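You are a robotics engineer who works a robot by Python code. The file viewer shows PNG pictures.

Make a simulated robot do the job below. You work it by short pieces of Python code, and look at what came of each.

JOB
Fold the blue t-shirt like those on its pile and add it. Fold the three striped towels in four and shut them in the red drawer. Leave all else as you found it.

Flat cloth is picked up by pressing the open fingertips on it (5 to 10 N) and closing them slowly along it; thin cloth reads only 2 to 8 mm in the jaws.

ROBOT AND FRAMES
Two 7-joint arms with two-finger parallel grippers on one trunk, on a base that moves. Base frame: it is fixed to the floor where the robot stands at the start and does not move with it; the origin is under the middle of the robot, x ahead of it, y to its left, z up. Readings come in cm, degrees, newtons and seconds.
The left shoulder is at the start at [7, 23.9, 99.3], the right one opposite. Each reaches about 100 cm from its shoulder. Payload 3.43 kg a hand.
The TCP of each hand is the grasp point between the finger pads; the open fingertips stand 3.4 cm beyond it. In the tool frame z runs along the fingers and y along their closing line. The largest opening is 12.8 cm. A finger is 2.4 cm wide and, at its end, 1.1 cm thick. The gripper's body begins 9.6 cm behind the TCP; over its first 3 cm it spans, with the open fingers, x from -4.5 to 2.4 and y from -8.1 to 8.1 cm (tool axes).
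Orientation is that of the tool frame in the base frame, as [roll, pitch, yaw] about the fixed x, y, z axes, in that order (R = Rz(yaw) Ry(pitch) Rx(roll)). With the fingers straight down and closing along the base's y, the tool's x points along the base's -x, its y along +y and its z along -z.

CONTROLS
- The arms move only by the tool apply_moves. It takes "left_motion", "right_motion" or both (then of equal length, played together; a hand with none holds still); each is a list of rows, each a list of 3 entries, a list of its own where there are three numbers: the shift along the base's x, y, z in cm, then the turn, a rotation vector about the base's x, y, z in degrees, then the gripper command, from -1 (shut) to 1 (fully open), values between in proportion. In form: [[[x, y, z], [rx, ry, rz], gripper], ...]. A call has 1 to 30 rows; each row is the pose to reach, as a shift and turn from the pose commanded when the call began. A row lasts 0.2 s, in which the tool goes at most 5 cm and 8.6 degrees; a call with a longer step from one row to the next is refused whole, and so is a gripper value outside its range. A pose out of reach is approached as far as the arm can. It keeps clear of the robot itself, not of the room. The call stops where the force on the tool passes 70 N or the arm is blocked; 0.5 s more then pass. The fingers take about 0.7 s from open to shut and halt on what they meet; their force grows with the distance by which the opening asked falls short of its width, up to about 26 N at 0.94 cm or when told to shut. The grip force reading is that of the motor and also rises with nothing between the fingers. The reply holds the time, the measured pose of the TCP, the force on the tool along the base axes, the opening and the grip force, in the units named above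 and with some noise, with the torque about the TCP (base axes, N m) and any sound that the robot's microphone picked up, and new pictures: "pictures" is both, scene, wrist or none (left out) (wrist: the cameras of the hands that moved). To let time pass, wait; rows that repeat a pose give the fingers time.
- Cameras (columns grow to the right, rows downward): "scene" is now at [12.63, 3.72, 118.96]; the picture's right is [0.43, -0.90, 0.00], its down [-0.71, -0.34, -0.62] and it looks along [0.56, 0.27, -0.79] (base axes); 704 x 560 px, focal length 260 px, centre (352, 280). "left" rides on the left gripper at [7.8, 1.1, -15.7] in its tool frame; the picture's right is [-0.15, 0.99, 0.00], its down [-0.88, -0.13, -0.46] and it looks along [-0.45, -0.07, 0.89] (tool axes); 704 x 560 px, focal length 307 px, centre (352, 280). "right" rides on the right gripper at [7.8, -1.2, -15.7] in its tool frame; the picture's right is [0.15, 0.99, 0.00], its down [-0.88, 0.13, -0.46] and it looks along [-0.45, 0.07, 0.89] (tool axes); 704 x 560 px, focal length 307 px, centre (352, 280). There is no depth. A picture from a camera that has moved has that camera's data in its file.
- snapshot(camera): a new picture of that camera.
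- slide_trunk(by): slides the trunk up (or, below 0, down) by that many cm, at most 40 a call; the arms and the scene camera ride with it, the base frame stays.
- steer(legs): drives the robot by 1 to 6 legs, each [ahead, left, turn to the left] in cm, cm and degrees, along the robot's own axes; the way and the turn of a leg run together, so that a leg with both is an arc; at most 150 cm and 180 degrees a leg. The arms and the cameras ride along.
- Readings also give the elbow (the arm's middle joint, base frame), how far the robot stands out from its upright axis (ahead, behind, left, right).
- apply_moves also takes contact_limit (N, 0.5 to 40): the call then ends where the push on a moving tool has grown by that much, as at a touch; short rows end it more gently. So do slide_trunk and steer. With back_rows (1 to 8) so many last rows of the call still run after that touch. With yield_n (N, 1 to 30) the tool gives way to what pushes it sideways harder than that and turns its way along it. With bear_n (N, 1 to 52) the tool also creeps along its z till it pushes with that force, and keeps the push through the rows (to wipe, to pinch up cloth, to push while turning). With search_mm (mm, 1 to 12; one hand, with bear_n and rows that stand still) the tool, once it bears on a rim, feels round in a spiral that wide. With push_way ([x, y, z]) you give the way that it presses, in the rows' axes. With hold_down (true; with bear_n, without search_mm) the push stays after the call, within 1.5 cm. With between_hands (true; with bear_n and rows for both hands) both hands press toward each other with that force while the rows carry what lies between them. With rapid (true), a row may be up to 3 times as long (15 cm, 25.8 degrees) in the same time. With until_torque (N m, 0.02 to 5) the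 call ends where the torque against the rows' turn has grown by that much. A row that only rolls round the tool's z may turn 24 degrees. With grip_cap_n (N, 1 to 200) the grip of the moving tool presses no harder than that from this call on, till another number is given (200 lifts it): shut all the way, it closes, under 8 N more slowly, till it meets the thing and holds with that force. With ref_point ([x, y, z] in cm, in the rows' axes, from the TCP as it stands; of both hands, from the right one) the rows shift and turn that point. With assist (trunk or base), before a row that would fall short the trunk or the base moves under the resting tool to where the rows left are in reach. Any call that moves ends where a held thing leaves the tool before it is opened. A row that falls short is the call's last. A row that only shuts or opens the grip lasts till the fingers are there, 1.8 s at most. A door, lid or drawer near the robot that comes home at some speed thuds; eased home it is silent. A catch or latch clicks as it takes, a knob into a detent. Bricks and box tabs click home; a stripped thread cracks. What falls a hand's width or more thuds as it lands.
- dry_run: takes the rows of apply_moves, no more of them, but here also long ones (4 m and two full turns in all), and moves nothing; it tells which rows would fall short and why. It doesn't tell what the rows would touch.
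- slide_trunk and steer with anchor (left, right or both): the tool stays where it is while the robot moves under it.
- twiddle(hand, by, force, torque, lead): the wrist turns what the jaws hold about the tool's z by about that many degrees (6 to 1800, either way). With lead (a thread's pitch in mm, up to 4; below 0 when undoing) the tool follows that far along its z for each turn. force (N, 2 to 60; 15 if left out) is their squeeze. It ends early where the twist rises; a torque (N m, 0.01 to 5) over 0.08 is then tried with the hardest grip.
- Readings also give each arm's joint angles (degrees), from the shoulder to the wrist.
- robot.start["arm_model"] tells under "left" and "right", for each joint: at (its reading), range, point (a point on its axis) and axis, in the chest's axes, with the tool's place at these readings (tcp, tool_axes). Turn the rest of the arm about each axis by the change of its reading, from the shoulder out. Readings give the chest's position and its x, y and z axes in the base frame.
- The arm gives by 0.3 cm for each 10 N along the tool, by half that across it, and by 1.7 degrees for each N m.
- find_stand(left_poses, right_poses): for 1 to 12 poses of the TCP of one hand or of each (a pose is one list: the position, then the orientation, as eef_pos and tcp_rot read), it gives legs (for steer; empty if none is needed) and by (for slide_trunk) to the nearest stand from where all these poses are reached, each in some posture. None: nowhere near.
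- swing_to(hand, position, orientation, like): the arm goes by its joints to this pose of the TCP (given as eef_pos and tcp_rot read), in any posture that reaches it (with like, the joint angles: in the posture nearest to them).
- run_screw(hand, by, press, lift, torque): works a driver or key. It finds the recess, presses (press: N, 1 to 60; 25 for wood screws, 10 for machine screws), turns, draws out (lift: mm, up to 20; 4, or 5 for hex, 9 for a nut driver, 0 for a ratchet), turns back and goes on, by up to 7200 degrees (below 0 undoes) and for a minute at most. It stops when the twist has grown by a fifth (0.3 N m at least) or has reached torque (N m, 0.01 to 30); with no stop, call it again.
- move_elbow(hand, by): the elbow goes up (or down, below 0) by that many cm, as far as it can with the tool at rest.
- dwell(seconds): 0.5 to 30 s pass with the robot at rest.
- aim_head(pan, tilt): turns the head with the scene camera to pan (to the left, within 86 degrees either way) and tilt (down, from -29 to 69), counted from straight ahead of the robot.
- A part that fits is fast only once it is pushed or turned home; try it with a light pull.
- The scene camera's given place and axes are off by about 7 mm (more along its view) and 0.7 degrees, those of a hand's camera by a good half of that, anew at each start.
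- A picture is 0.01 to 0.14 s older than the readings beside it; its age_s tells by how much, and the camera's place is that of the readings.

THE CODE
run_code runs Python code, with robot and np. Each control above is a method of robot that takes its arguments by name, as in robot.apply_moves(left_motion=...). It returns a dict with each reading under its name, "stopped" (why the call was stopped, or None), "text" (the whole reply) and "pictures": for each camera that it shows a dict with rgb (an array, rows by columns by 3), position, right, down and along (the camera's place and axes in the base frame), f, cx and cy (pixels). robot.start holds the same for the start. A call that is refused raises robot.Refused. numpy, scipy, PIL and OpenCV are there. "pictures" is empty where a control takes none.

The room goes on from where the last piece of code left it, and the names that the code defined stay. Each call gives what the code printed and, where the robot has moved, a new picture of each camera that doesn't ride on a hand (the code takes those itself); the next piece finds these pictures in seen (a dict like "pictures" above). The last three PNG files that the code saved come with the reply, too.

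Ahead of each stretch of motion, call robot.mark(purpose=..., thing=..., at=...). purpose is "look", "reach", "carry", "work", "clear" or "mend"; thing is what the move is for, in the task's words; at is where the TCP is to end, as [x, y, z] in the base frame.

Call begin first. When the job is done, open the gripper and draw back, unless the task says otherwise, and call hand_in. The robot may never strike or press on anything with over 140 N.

Request:
begin()

```text
The code runs in /workdir/runs/start0.
time_s: 0.0
left_eef_pos: [42.25, 44.36, 89.56]
left_tcp_rot: [-179.9, 0.0, -180.0]
left_force: [0.0, 0.0, 0.0]
left_torque: [0.0, 0.0, 0.0]
left_opening: 12.81
left_grip_force: 0.0
left_joint angles: [-9.7, 116.7, 15.1, 123.5, 114.3, -78.9, 37.0]
left_elbow: [13.5, 61.8, 118.5]
right_eef_pos: [51.93, 5.66, 93.96]
right_tcp_rot: [180.0, 0.0, 179.9]
right_force: [0.0, 0.0, 0.0]
right_torque: [0.0, 0.0, 0.0]
right_opening: 12.81
right_grip_force: 0.1
right_joint angles: [124.4, 8.1, -105.5, 96.0, -56.6, 78.3, -100.3]
right_elbow: [42.8, -26.9, 122.8]
trunk travel left (down, up): [-47.3, 46.7]
robot x, y, heading: [-0.04, -0.34, -0.0]
stands out: [56.0, 30.0, 71.0, 33.0]
chest position: [0.32, 0.19, 99.22]
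chest axes: [[1.0, 0.0, -0.0032], [0.0, 1.0, -0.0019], [0.0032, 0.0019, 1.0]]
head pan, tilt: [25.8, 51.7]
at 0 s; pictures: scene
```

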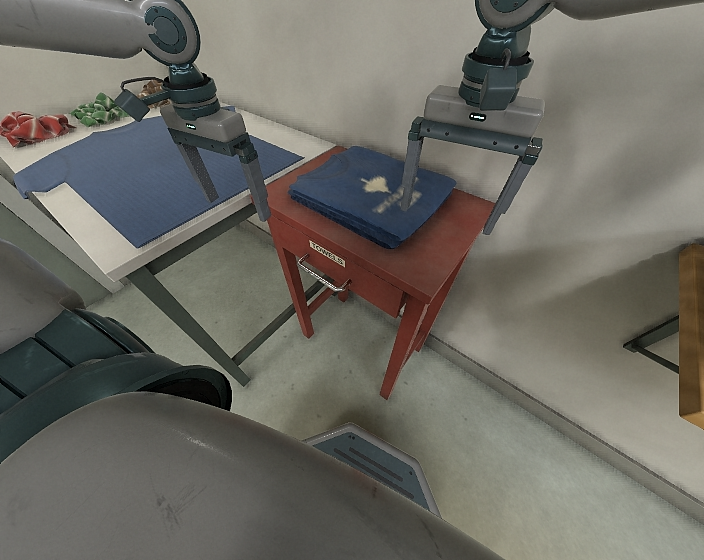

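```python
import numpy as np, cv2, json
from PIL import Image
print(robot.start.keys())
print(robot.start['text'] if 'text' in robot.start else '')
print(robot.start['arm_model'])
P={}
def save(p,name,scale=2,crop=None):
    im=p['rgb']
    if crop is not None:
        im=im[crop[1]:crop[3],crop[0]:crop[2]]
    im=cv2.resize(np.ascontiguousarray(im),None,fx=scale,fy=scale,interpolation=cv2.INTER_CUBIC)
    Image.fromarray(im).save(name)
P['s0']=robot.start['pictures']['scene']
robot.mark(purpose='look',thing='t-shirt and towels',at=[42.25,44.36,89.56])
r=robot.aim_head(pan=60,tilt=40)
P['s1']=r['pictures']['scene']
print(r['text'])
print({k:v for k,v in P['s1'].items() if k!='rgb'})
save(P['s1'],'s1.png'); save(P['s0'],'s0.png')
```

```text
dict_keys(['stopped', 'text', 'time_s', 'left_eef_pos', 'left_tcp_rot', 'left_force', 'left_torque', 'left_opening', 'left_grip_force', 'left_joint angles', 'left_elbow', 'right_eef_pos', 'right_tcp_rot', 'right_force', 'right_torque', 'right_opening', 'right_grip_force', 'right_joint angles', 'right_elbow', 'trunk travel left (down, up)', 'robot x, y, heading', 'stands out', 'chest position', 'chest axes', 'head pan, tilt', 'pictures', 'arm_model'])
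time_s: 0.0
left_eef_pos: [42.25, 44.36, 89.56]
left_tcp_rot: [-179.9, 0.0, -180.0]
left_force: [0.0, 0.0, 0.0]
left_torque: [0.0, 0.0, 0.0]
left_opening: 12.81
left_grip_force: 0.0
left_joint angles: [-9.7, 116.7, 15.1, 123.5, 114.3, -78.9, 37.0]
left_elbow: [13.5, 61.8, 118.5]
right_eef_pos: [51.93, 5.66, 93.96]
right_tcp_rot: [180.0, 0.0, 179.9]
right_force: [0.0, 0.0, 0.0]
right_torque: [0.0, 0.0, 0.0]
right_opening: 12.81
right_grip_force: 0.1
right_joint angles: [124.4, 8.1, -105.5, 96.0, -56.6, 78.3, -100.3]
right_elbow: [42.8, -26.9, 122.8]
trunk travel left (down, up): [-47.3, 46.7]
robot x, y, heading: [-0.04, -0.34, -0.0]
stands out: [56.0, 30.0, 71.0, 33.0]
chest position: [0.32, 0.19, 99.22]
chest axes: [[1.0, 0.0, -0.0032], [0.0, 1.0, -0.0019], [0.0032, 0.0019, 1.0]]
head pan, tilt: [25.8, 51.7]
{'left': {'at': [-9.71, 116.75, 15.06, 123.49, 114.3, -78.95, 37.03], 'range': [[-66.0, 170.0], [-23.0, 147.0], [-147.0, 147.0], [2.0, 144.0], [-164.0, 164.0], [-115.0, 115.0], [-172.0, 172.0]], 'point': [[6.68, 16.14, 0.09], [6.68, 23.76, 0.1], [7.63, 35.22, 5.83], [13.1, 61.59, 19.41], [23.55, 57.46, 18.72], [41.52, 43.96, 14.41], [41.55, 43.97, 8.91]], 'axis': [[0.0, -1.0, -0.0019], [0.9862, 0.0003, -0.1655], [-0.0745, -0.8921, -0.4456], [0.1135, 0.4363, -0.8926], [-0.7852, 0.5898, 0.1885], [-0.6015, -0.7988, -0.006], [-0.0062, -0.0028, 1.0]], 'slides': [False, False, False, False, False, False, False], 'tcp': [41.67, 44.02, -9.19], 'tool_axes': [[-1.0, -0.0008, -0.0063], [-0.0008, 1.0, 0.0027], [0.0062, 0.0028, -1.0]]}, 'right': {'at': [124.43, 8.1, -105.49, 95.96, -56.63, 78.25, -100.26], 'range': [[-66.0, 170.0], [-23.0, 147.0], [-147.0, 147.0], [2.0, 144.0], [-164.0, 164.0], [-115.0, 115.0], [-172.0, 172.0]], 'point': [[6.68, -16.52, 0.03], [6.68, -24.13, 0.01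], [17.15, -25.95, 7.24], [42.44, -27.09, 23.63], [47.09, -16.85, 23.27], [51.15, 5.21, 18.73], [51.19, 5.23, 13.23]], 'axis': [[0.0, -1.0, -0.0019], [0.568, 0.0016, -0.823], [0.8148, -0.1419, 0.5621], [-0.5164, 0.2629, 0.815], [0.1774, 0.9639, -0.1985], [-0.9837, 0.1798, -0.0064], [0.0072, 0.0039, -1.0]], 'slides': [False, False, False, False, False, False, False], 'tcp': [51.32, 5.31, -4.87], 'tool_axes': [[-1.0, 0.0016, -0.0072], [0.0016, 1.0, 0.004], [0.0072, 0.0039, -1.0]]}}
time_s: 1.4
left_eef_pos: [42.26, 44.4, 89.53]
left_tcp_rot: [-179.9, -0.1, -180.0]
left_force: [0.1, -0.1, -0.3]
left_torque: [0.01, 0.02, 0.0]
left_opening: 12.81
left_grip_force: 0.1
left_joint angles: [-9.7, 116.7, 15.0, 123.4, 114.3, -79.0, 36.9]
left_elbow: [13.5, 61.8, 118.4]
right_eef_pos: [51.91, 5.66, 93.98]
right_tcp_rot: [180.0, 0.0, 179.9]
right_force: [0.0, -0.1, 0.0]
right_torque: [0.01, 0.01, 0.0]
right_opening: 12.81
right_grip_force: 0.0
right_joint angles: [124.4, 8.1, -105.5, 95.9, -56.6, 78.4, -100.3]
right_elbow: [42.8, -26.8, 122.8]
trunk travel left (down, up): [-47.3, 46.7]
robot x, y, heading: [-0.04, -0.34, -0.0]
stands out: [56.0, 30.0, 71.0, 33.0]
chest position: [0.32, 0.19, 99.22]
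chest axes: [[1.0, 0.0, -0.0032], [0.0, 1.0, -0.0019], [0.0032, 0.0019, 1.0]]
head pan, tilt: [60.0, 40.1]
{'position': array([  9.95,   8.13, 120.71]), 'right': array([ 0.8662, -0.4998, -0.0019]), 'down': array([-0.3241, -0.5589, -0.7632]), 'along': array([ 0.3804,  0.6617, -0.6461]), 'f': 260.5, 'cx': 352.0, 'cy': 280.0, 'age_s': 0.113}
at 1 s; pictures: scene, s1.png, s0.png
```

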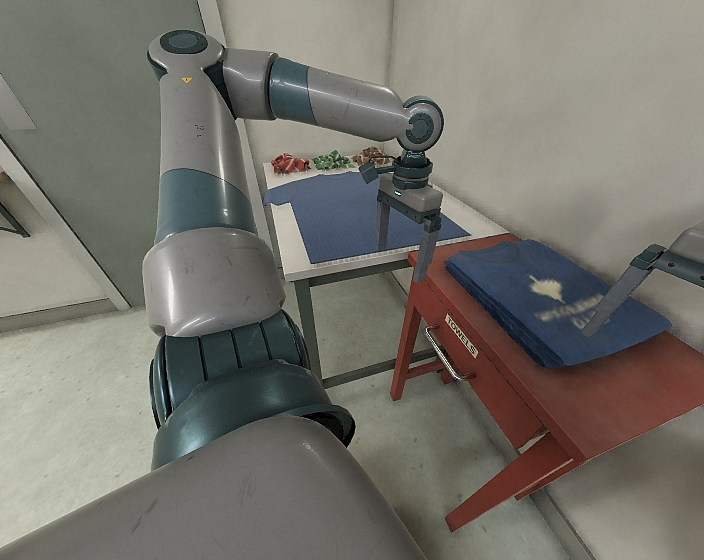

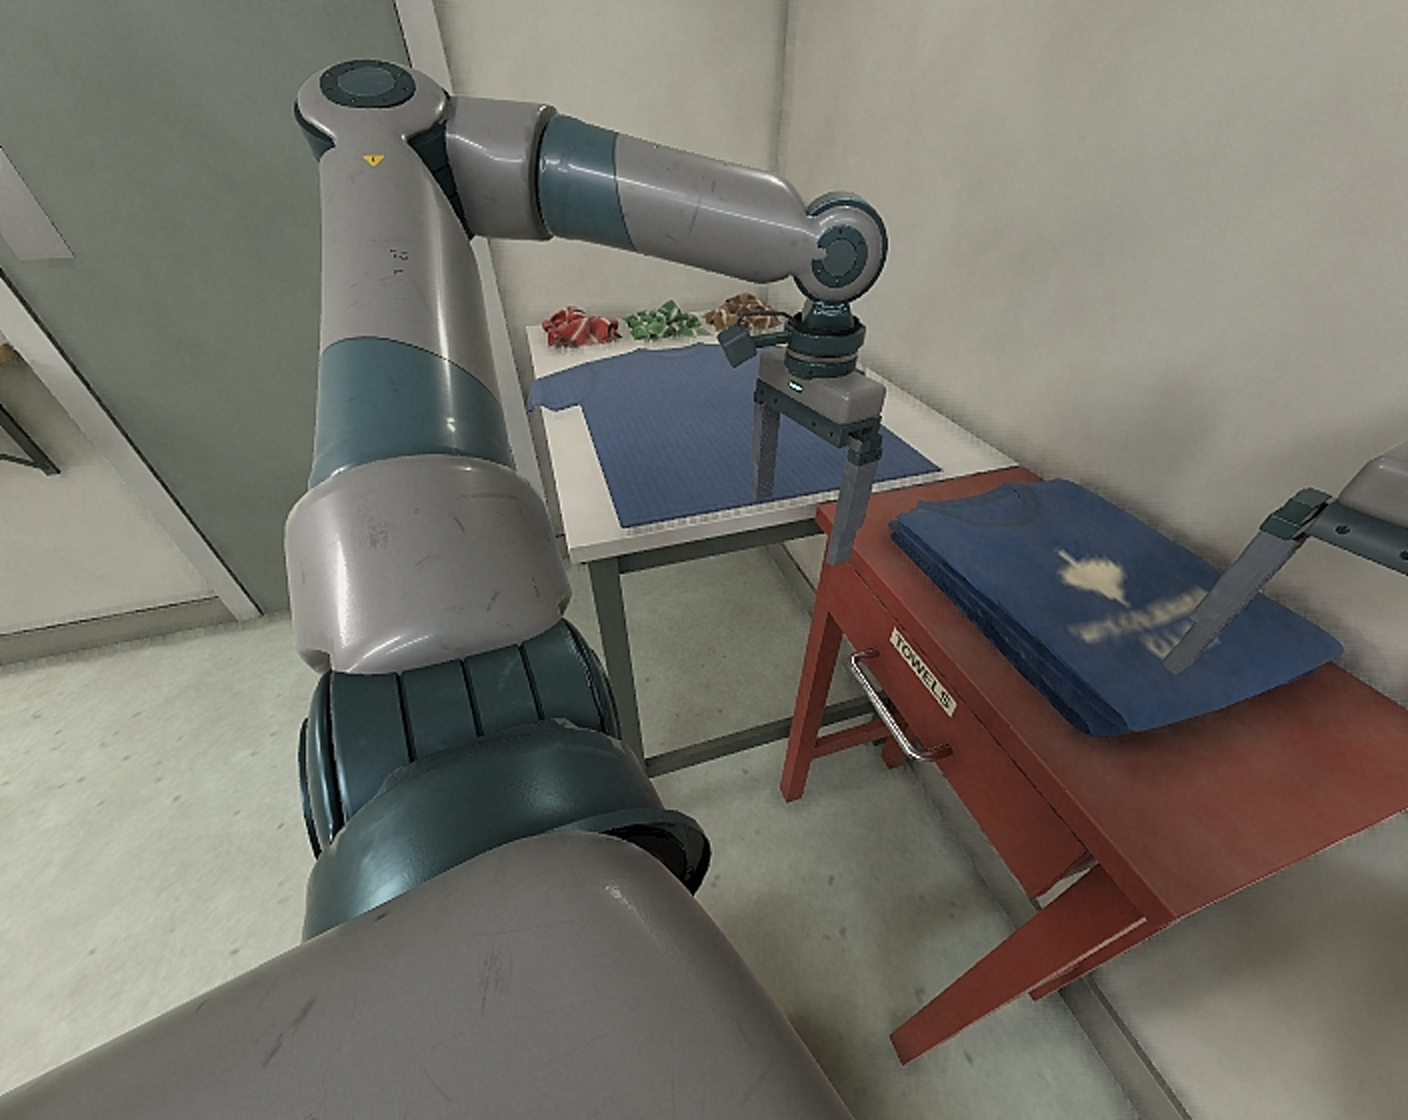

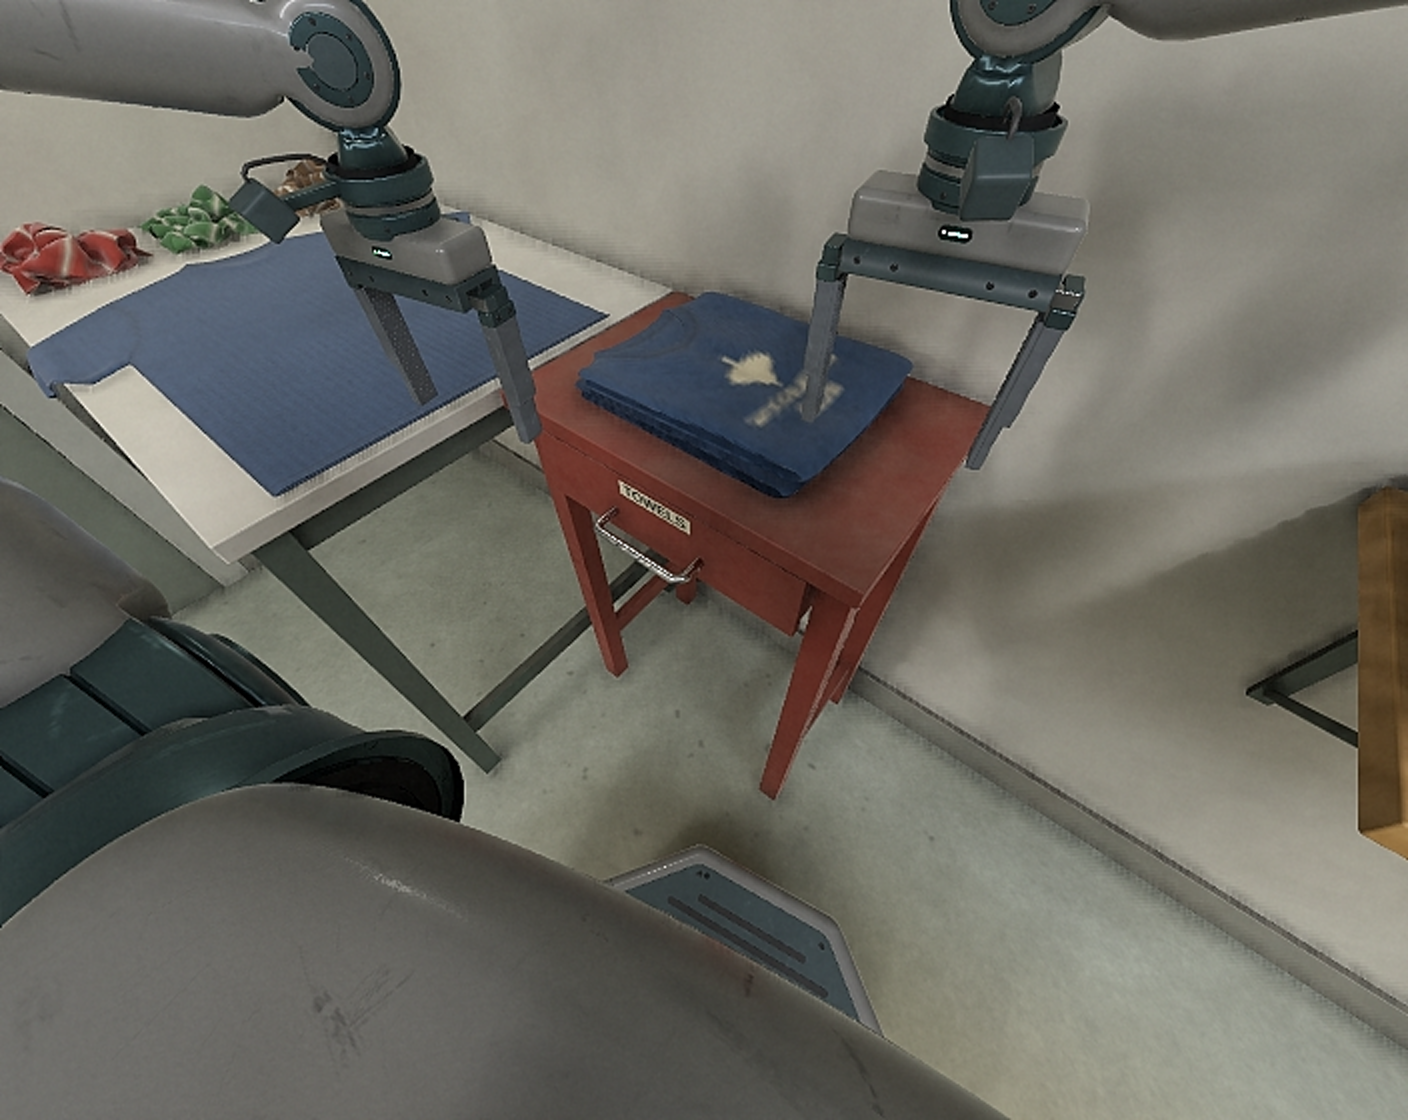

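```python
from scipy.spatial.transform import Rotation as Rot
def ray(p,u,v):
    d=np.array(p['along'])+np.array(p['right'])*(u-p['cx'])/p['f']+np.array(p['down'])*(v-p['cy'])/p['f']
    return np.array(p['position'],float),d/np.linalg.norm(d)
def onz(p,u,v,z):
    o,d=ray(p,u,v); return o+d*(z-o[2])/d[2]
def proj(p,X):
    d=np.array(X,float)-p['position']; z=d@p['along']
    return np.stack([p['cx']+p['f']*(d@p['right'])/z,p['cy']+p['f']*(d@p['down'])/z],-1)
def tri(obs):
    A=np.zeros((3,3));b=np.zeros(3);L=[]
    for p,u,v in obs:
        o,d=ray(p,u,v);M=np.eye(3)-np.outer(d,d);A+=M;b+=M@o;L.append((M,o))
    X=np.linalg.solve(A,b)
    return X.round(2),[round(float(np.linalg.norm(M@(X-o))),2) for M,o in L]
def snap(c):
    r=robot.snapshot(camera=c); return r['pictures'][c]
P['l0']=snap('left');P['r0']=snap('right')
save(P['l0'],'l0.png');save(P['r0'],'r0.png')
for k in ['l0','r0','s0']: print({a:v for a,v in P[k].items() if a!='rgb'})
```

```text
{'position': array([ 34.52,  45.57, 105.1 ]), 'right': array([ 0.1453,  0.9894, -0.0019]), 'down': array([ 0.881 , -0.1285,  0.4552]), 'along': array([ 0.4502, -0.0679, -0.8904]), 'f': 306.6, 'cx': 352.0, 'cy': 280.0, 'age_s': 0.104}
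{'position': array([ 44.18,   4.48, 109.71]), 'right': array([-1.453e-01,  9.893e-01, -8.000e-04]), 'down': array([0.8807, 0.1297, 0.4557]), 'along': array([ 0.4509,  0.0655, -0.8901]), 'f': 306.6, 'cx': 352.0, 'cy': 280.0, 'age_s': 0.109}
{'position': array([ 12.63,   3.72, 118.96]), 'right': array([ 4.346e-01, -9.006e-01,  3.000e-04]), 'down': array([-0.7091, -0.3424, -0.6165]), 'along': array([ 0.5553,  0.2677, -0.7874]), 'f': 260.5, 'cx': 352.0, 'cy': 280.0, 'age_s': 0.119}
at 1 s; pictures: l0.png, r0.png
```

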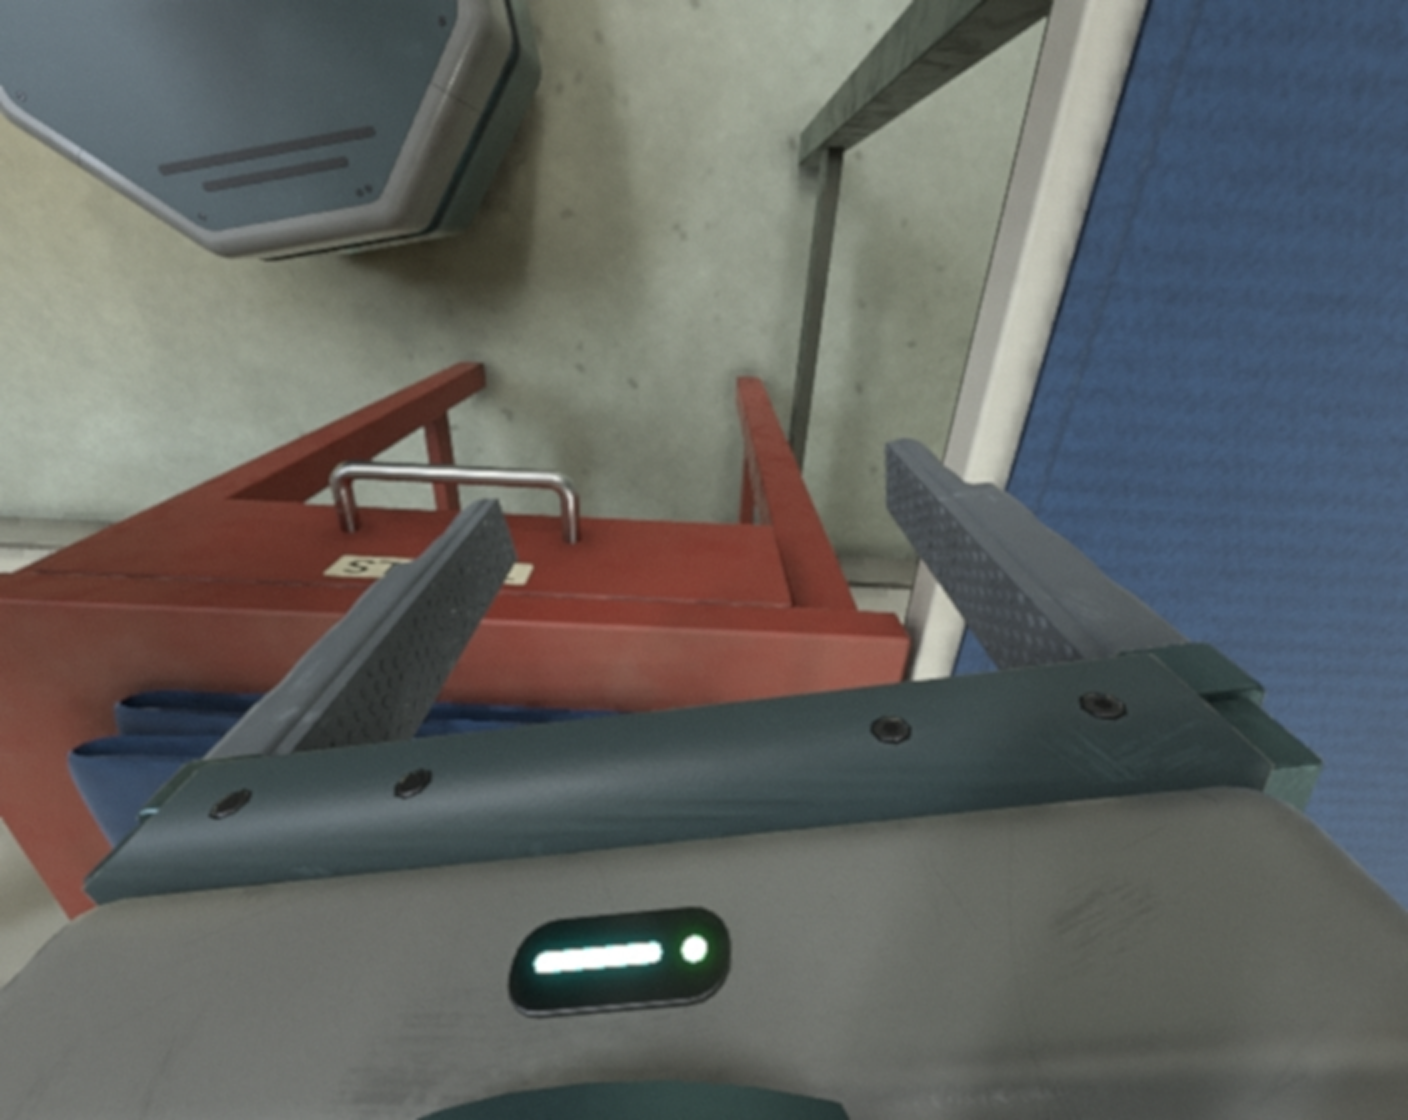

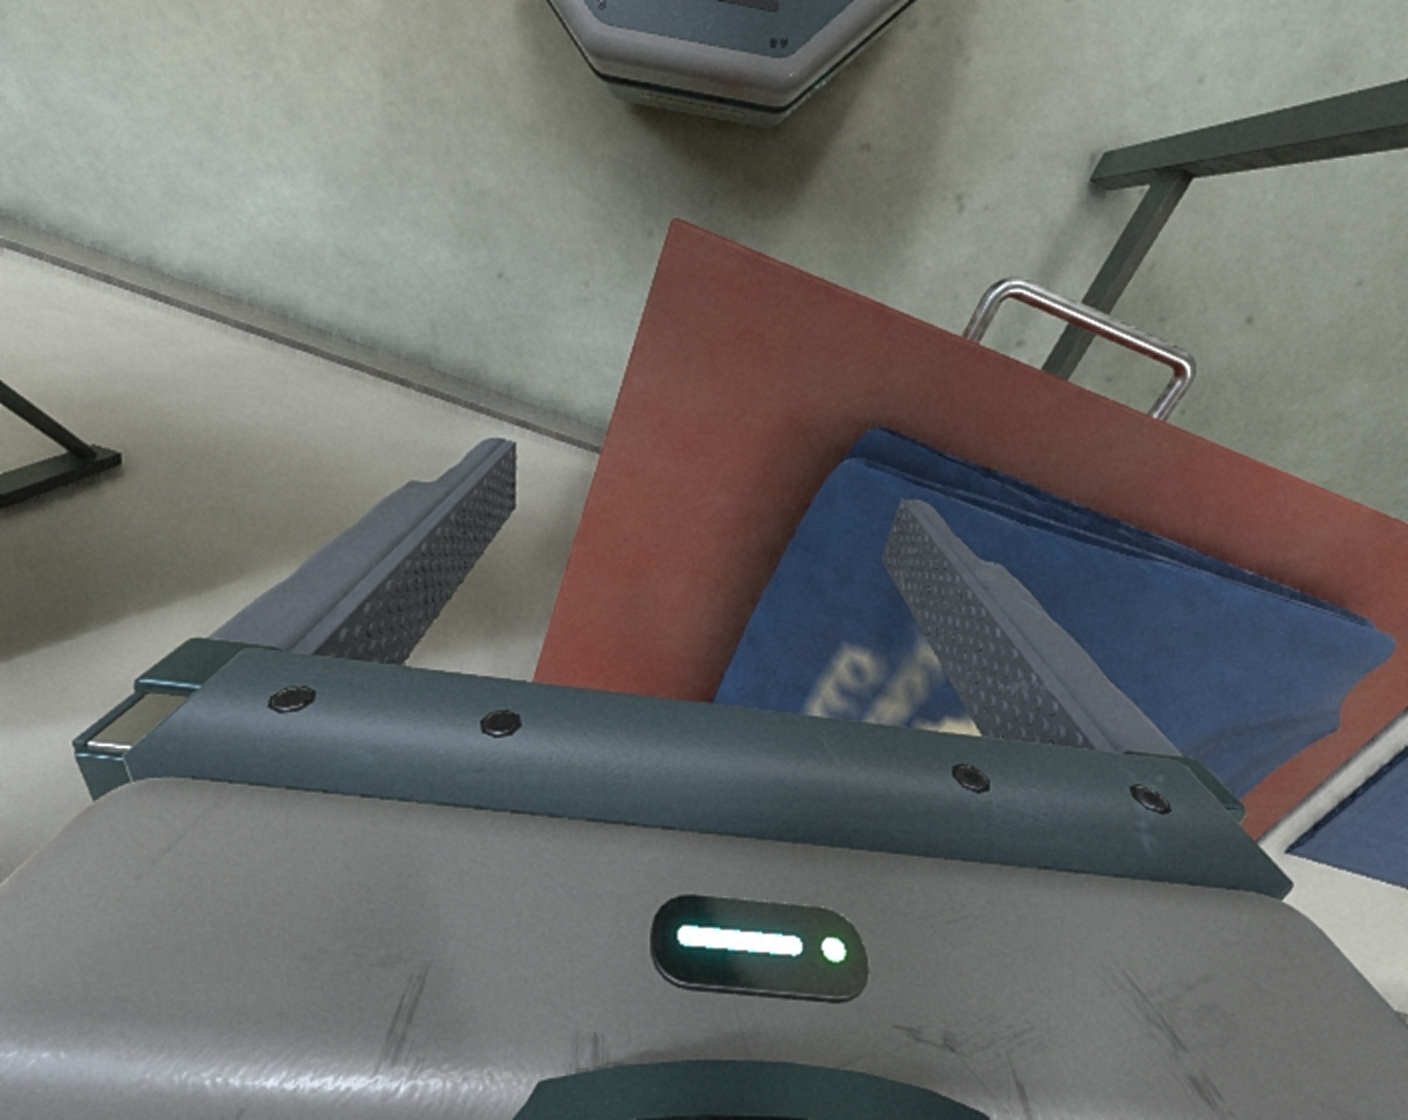

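```python
s0,s1,l0,r0=P['s0'],P['s1'],P['l0'],P['r0']
print('red NR',tri([(s0,431,298),(r0,338,109),(s1,586,459)]))
print('red NL',tri([(l0,454,320),(s1,409,254)]))
print('white corner',tri([(s0,111,275),(s1,285,274)]))
print('shirt hem far',tri([(s0,305,158),(s1,471,235),(r0,643,426)]))
print('handle R',tri([(s0,339,289),(s1,457,378),(r0,503,142),(l0,170,235)]))
print('handle L',tri([(s0,299,262),(s1,427,331),(r0,594,180),(l0,284,241)]))
print('pile top corner',tri([(s0,402,241),(r0,422,230),(l0,37,376)]))
print('leg foot', onz(s0,247,385,0), onz(l0,400,82,0), onz(r0,545,92,0))
def topview(p,z,x0,x1,y0,y1,s=8,name=None,grid=10,ang=0,org=(0,0)):
    # picture: up=+x, left=+y (in frame turned by ang about org)
    W=int((y1-y0)*s);H=int((x1-x0)*s)
    yy=y1-(np.arange(W)+.5)/s; xx=x1-(np.arange(H)+.5)/s
    Y,X=np.meshgrid(yy,xx)
    c,sn=np.cos(np.radians(ang)),np.sin(np.radians(ang))
    XW=org[0]+c*X-sn*Y;YW=org[1]+sn*X+c*Y
    pts=np.stack([XW,YW,np.full_like(X,z)],-1)
    uv=proj(p,pts).astype(np.float32)
    bad=((pts-p['position'])@p['along'])<1
    uv[bad]=-10
    im=cv2.remap(np.ascontiguousarray(p['rgb']),uv[...,0]-.5,uv[...,1]-.5,cv2.INTER_CUBIC)
    if grid:
        ov=im.copy()
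        for x in range(int(np.ceil(x0/grid))*grid,int(x1)+1,grid):
            r_=int((x1-x)*s);cv2.line(ov,(0,r_),(W,r_),(255,255,0),1)
        for y in range(int(np.ceil(y0/grid))*grid,int(y1)+1,grid):
            c_=int((y1-y)*s);cv2.line(ov,(c_,0),(c_,H),(255,255,0),1)
        im=cv2.addWeighted(ov,.35,im,.65,0)
        for x in range(int(np.ceil(x0/grid))*grid,int(x1)+1,grid):
            r_=int((x1-x)*s);cv2.putText(im,str(x),(2,r_-2),0,.45,(255,0,255),1)
        for y in range(int(np.ceil(y0/grid))*grid,int(y1)+1,grid):
            c_=int((y1-y)*s);cv2.putText(im,str(y),(c_+2,12),0,.45,(255,0,255),1)
    if name: Image.fromarray(im).save(name)
    return im
```

```text
red NR (array([43.23,  2.49, 79.11]), [0.17, 0.6, 0.44])
red NL (array([54.61, 53.45, 78.17]), [0.2, 0.2])
white corner (array([22.31, 68.15, 73.8 ]), [0.03, 0.03])
shirt hem far (array([75.12, 49.53, 80.67]), [0.31, 0.26, 0.51])
handle R (array([43.37, 22.06, 69.81]), [0.2, 0.37, 0.43, 0.18])
handle L (array([46.27, 35.02, 69.69]), [0.4, 0.65, 0.39, 0.49])
pile top corner (array([51.83, 11.72, 82.6 ]), [0.36, 0.34, 0.07])
leg foot [23.45884895 60.29345895  0.        ] [26.00352395 60.65021725  0.        ] [27.24672556 61.5578429   0.        ]
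at 1 s; pictures: none, as the robot has not moved
```

```python
A=-12.6
a=topview(s0,79,-10,100,-10,170,s=7,ang=A)
b=topview(s1,79,-10,100,-10,170,s=7,ang=A)
c=topview(l0,79,-10,100,-10,170,s=7,ang=A)
Image.fromarray(a).save('a.png');Image.fromarray(b).save('b.png');Image.fromarray(c).save('c.png')
```

```text
at 1 s; pictures: a.png, b.png, c.png
```

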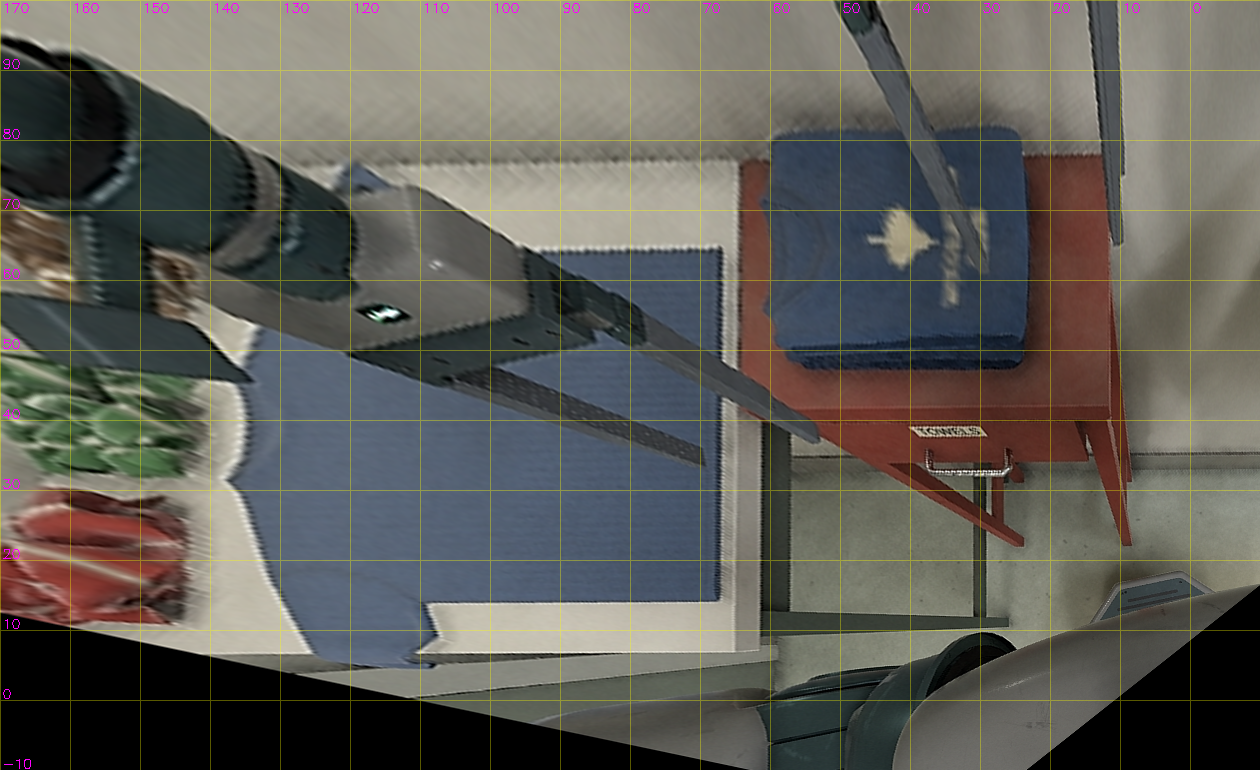

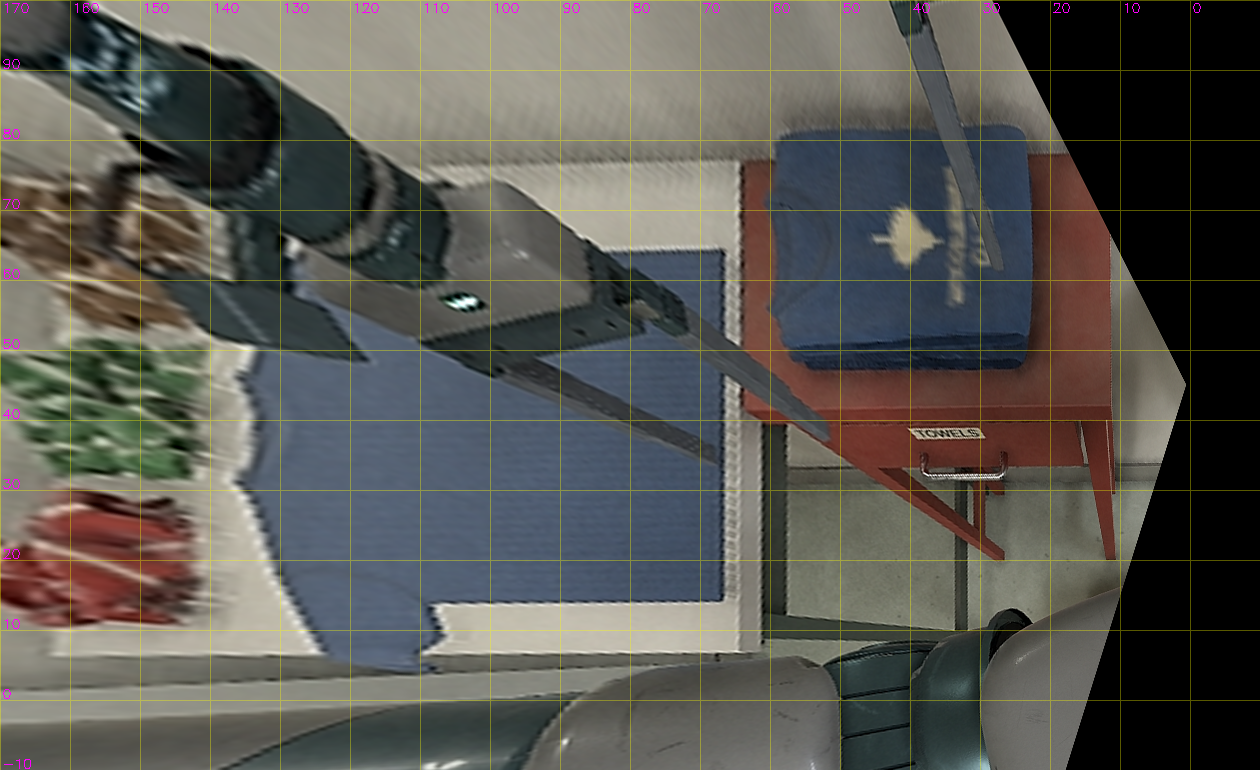

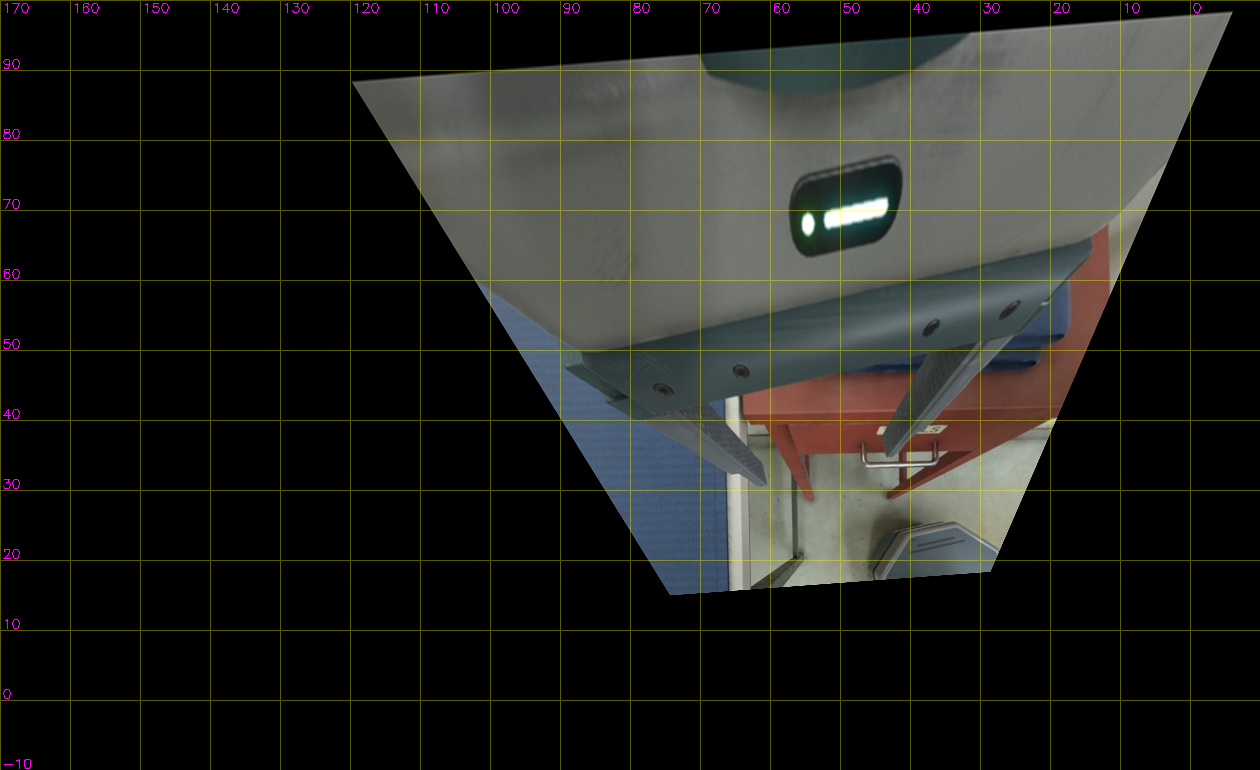

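```python
r=robot.aim_head(pan=86,tilt=35)
P['s2']=r['pictures']['scene']
save(P['s2'],'s2.png')
a=topview(P['s2'],0,-150,100,-10,240,s=4,ang=A,grid=20,name='a.png')
save(P['s0'],'b.png',scale=6,crop=(270,130,480,270))
```

```text
at 3 s; pictures: scene, s2.png, a.png, b.png
```

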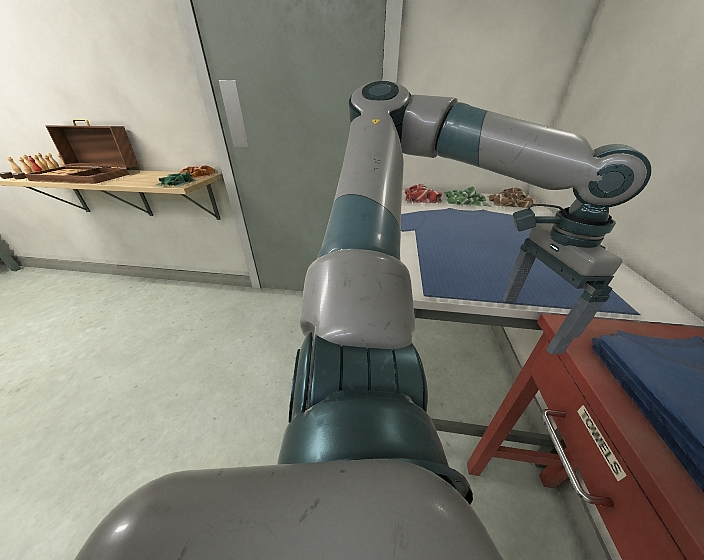

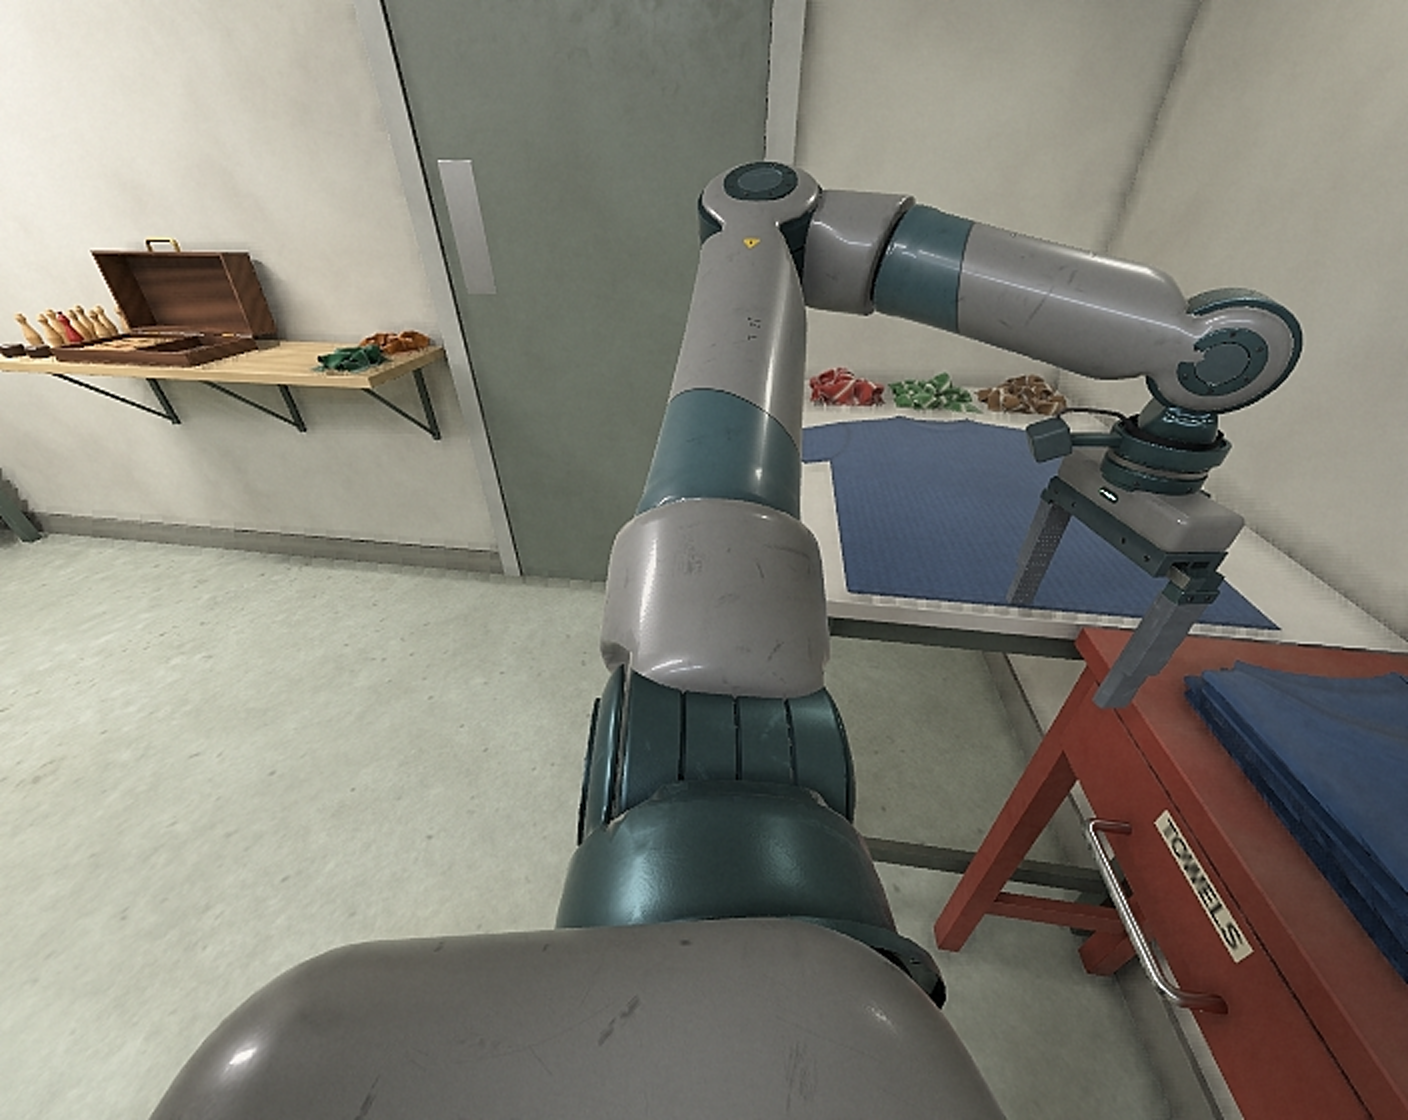

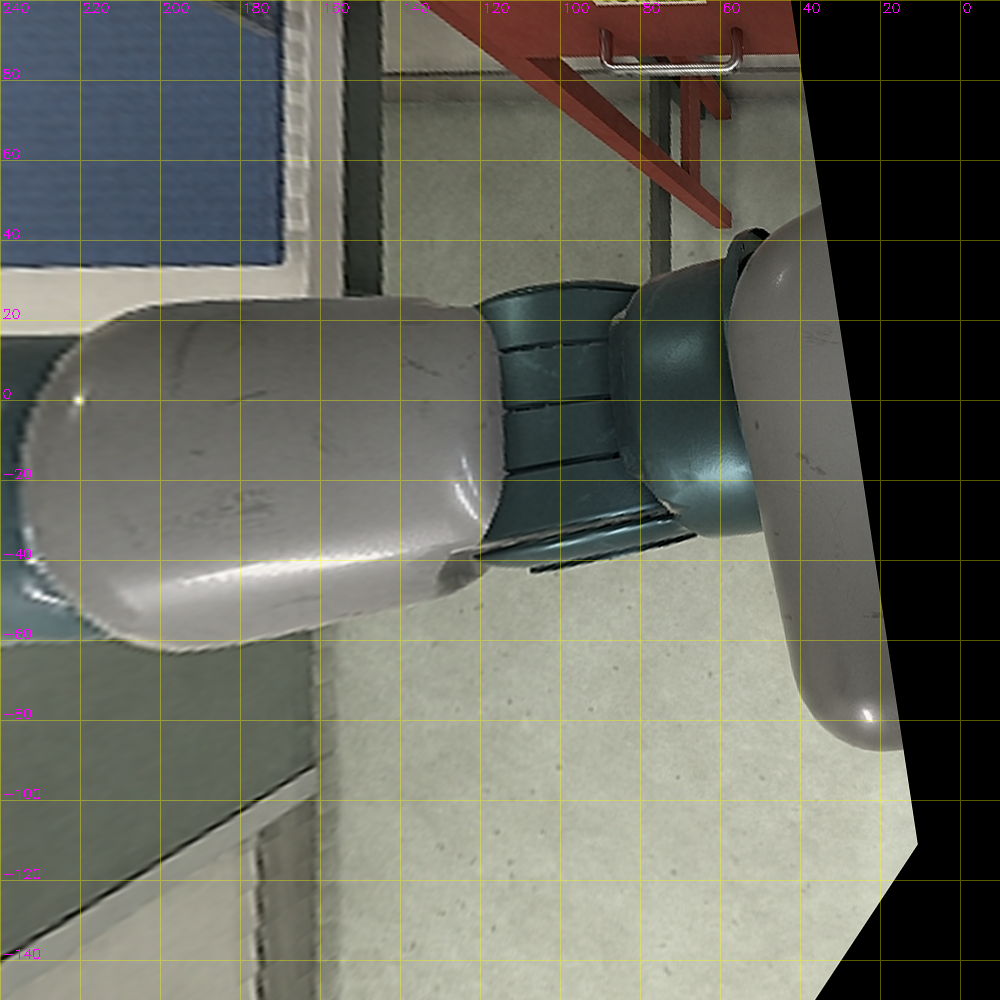

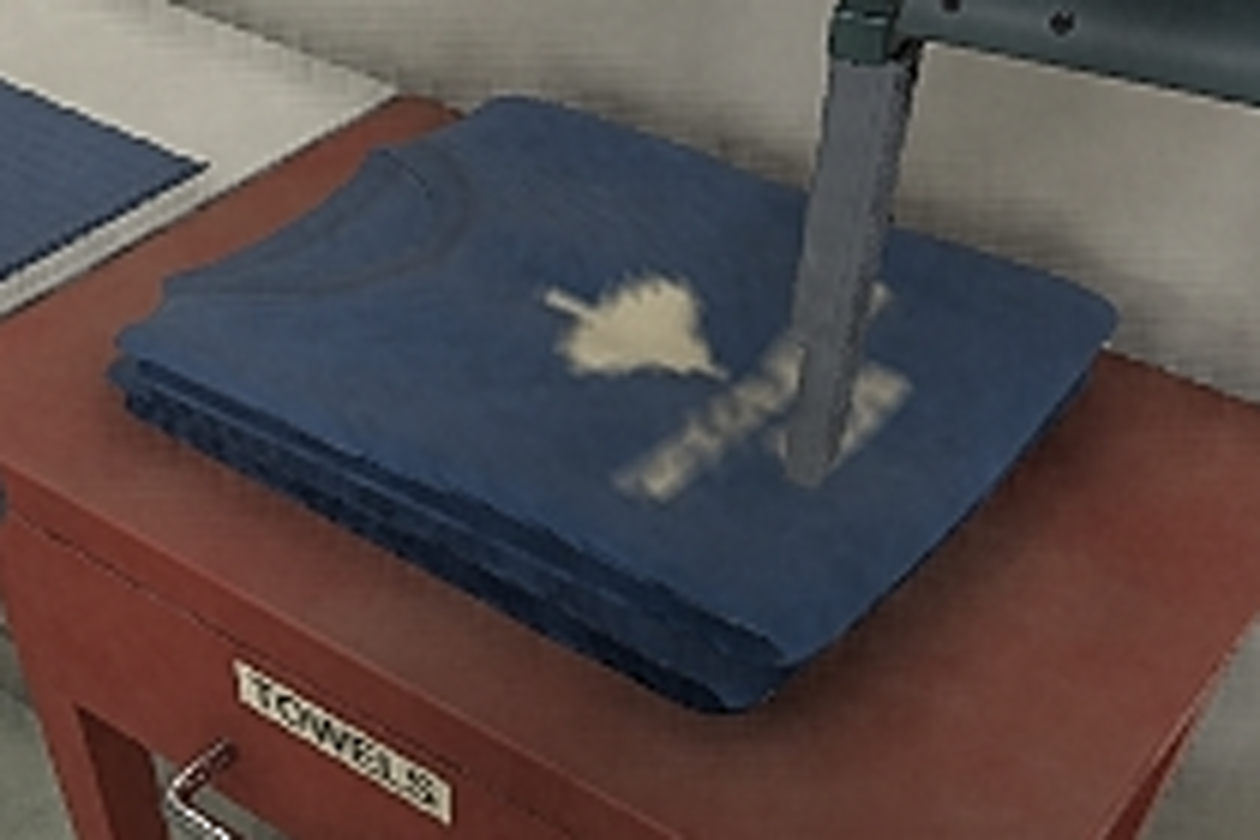

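```python
RA=Rot.from_euler('z',A,degrees=True)
def W2B(w): return RA.apply(np.array(w,float))
def B2W(b): return RA.inv().apply(np.array(b,float))
D0=Rot.from_matrix(np.diag([-1.,1,-1]))
def ori(yaw=0,tilt=0,tdir=0):
    # room-frame orientation: fingers down turned by yaw, then leaned so the fingers point by 'tilt' toward heading tdir
    ax=np.array([np.sin(np.radians(tdir)),-np.cos(np.radians(tdir)),0])
    return Rot.from_rotvec(ax*np.radians(tilt))*Rot.from_euler('z',yaw,degrees=True)*D0
S={'r':None}
def upd(r):
    S['r']=r; return r
def pose(h):
    r=S['r']; return B2W(r[h+'_eef_pos']),RA.inv()*Rot.from_euler('xyz',r[h+'_tcp_rot'],degrees=True)
def brief(r=None):
    r=r or S['r']
    print('t',r['time_s'],'stopped:',r['stopped'])
    for h in ('left','right'):
        R_=RA.inv()*Rot.from_euler('xyz',r[h+'_tcp_rot'],degrees=True);M=R_.as_matrix()
        print(' ',h,'pos',B2W(r[h+'_eef_pos']).round(1),'z',M[:,2].round(2),'y',M[:,1].round(2),'F',B2W(r[h+'_force']).round(1),'open',r[h+'_opening'],'gf',r[h+'_grip_force'],'elb',B2W(r[h+'_elbow']).round(0),'q',np.round(r[h+'_joint angles']).astype(int).tolist())
    b=r['robot x, y, heading'];print('  base',B2W([b[0],b[1],0])[:2].round(1),round(b[2]-A,1),'out',r['stands out'],'chest z',r['chest position'][2])
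    known=('time_s','left_','right_','trunk travel','robot x','stands out','chest ','head pan')
    for ln in r['text'].split('\n'):
        if not ln.startswith(known): print('  >>',ln)
def onzW(p,u,v,z): return B2W(onz(p,u,v,z)).round(1)
def triW(obs):
    X,e=tri(obs); return B2W(X).round(1),e
robot.mark(purpose='reach',thing='blue t-shirt',at=[42,44,115])
r=upd(robot.slide_trunk(by=26))
r=upd(robot.aim_head(pan=25,tilt=48))
P['s3']=r['pictures']['scene'];brief()
P['r1']=snap('right');P['l1']=snap('left')
save(P['s3'],'a.png');save(P['r1'],'b.png');save(P['l1'],'c.png')
```

```text
t 8.3 stopped: None
  left pos [ 31.6  52.6 115.5] z [-0. -0. -1.] y [-0.22  0.98 -0.  ] F [-0.3  0.  -0.8] open 12.81 gf 0.2 elb [ -0.  63. 144.] q [-10, 117, 15, 124, 114, -79, 37]
  right pos [ 49.5  16.9 120. ] z [ 0. -0. -1.] y [-0.22  0.98 -0.  ] F [ 0.4 -0.2 -0.2] open 12.81 gf 0.0 elb [ 48. -17. 149.] q [124, 8, -106, 96, -56, 78, -100]
  base [ 0.  -0.3] 12.6 out [56.0, 30.0, 71.0, 33.0] chest z 125.16
at 8 s; pictures: scene, a.png, b.png, c.png
```

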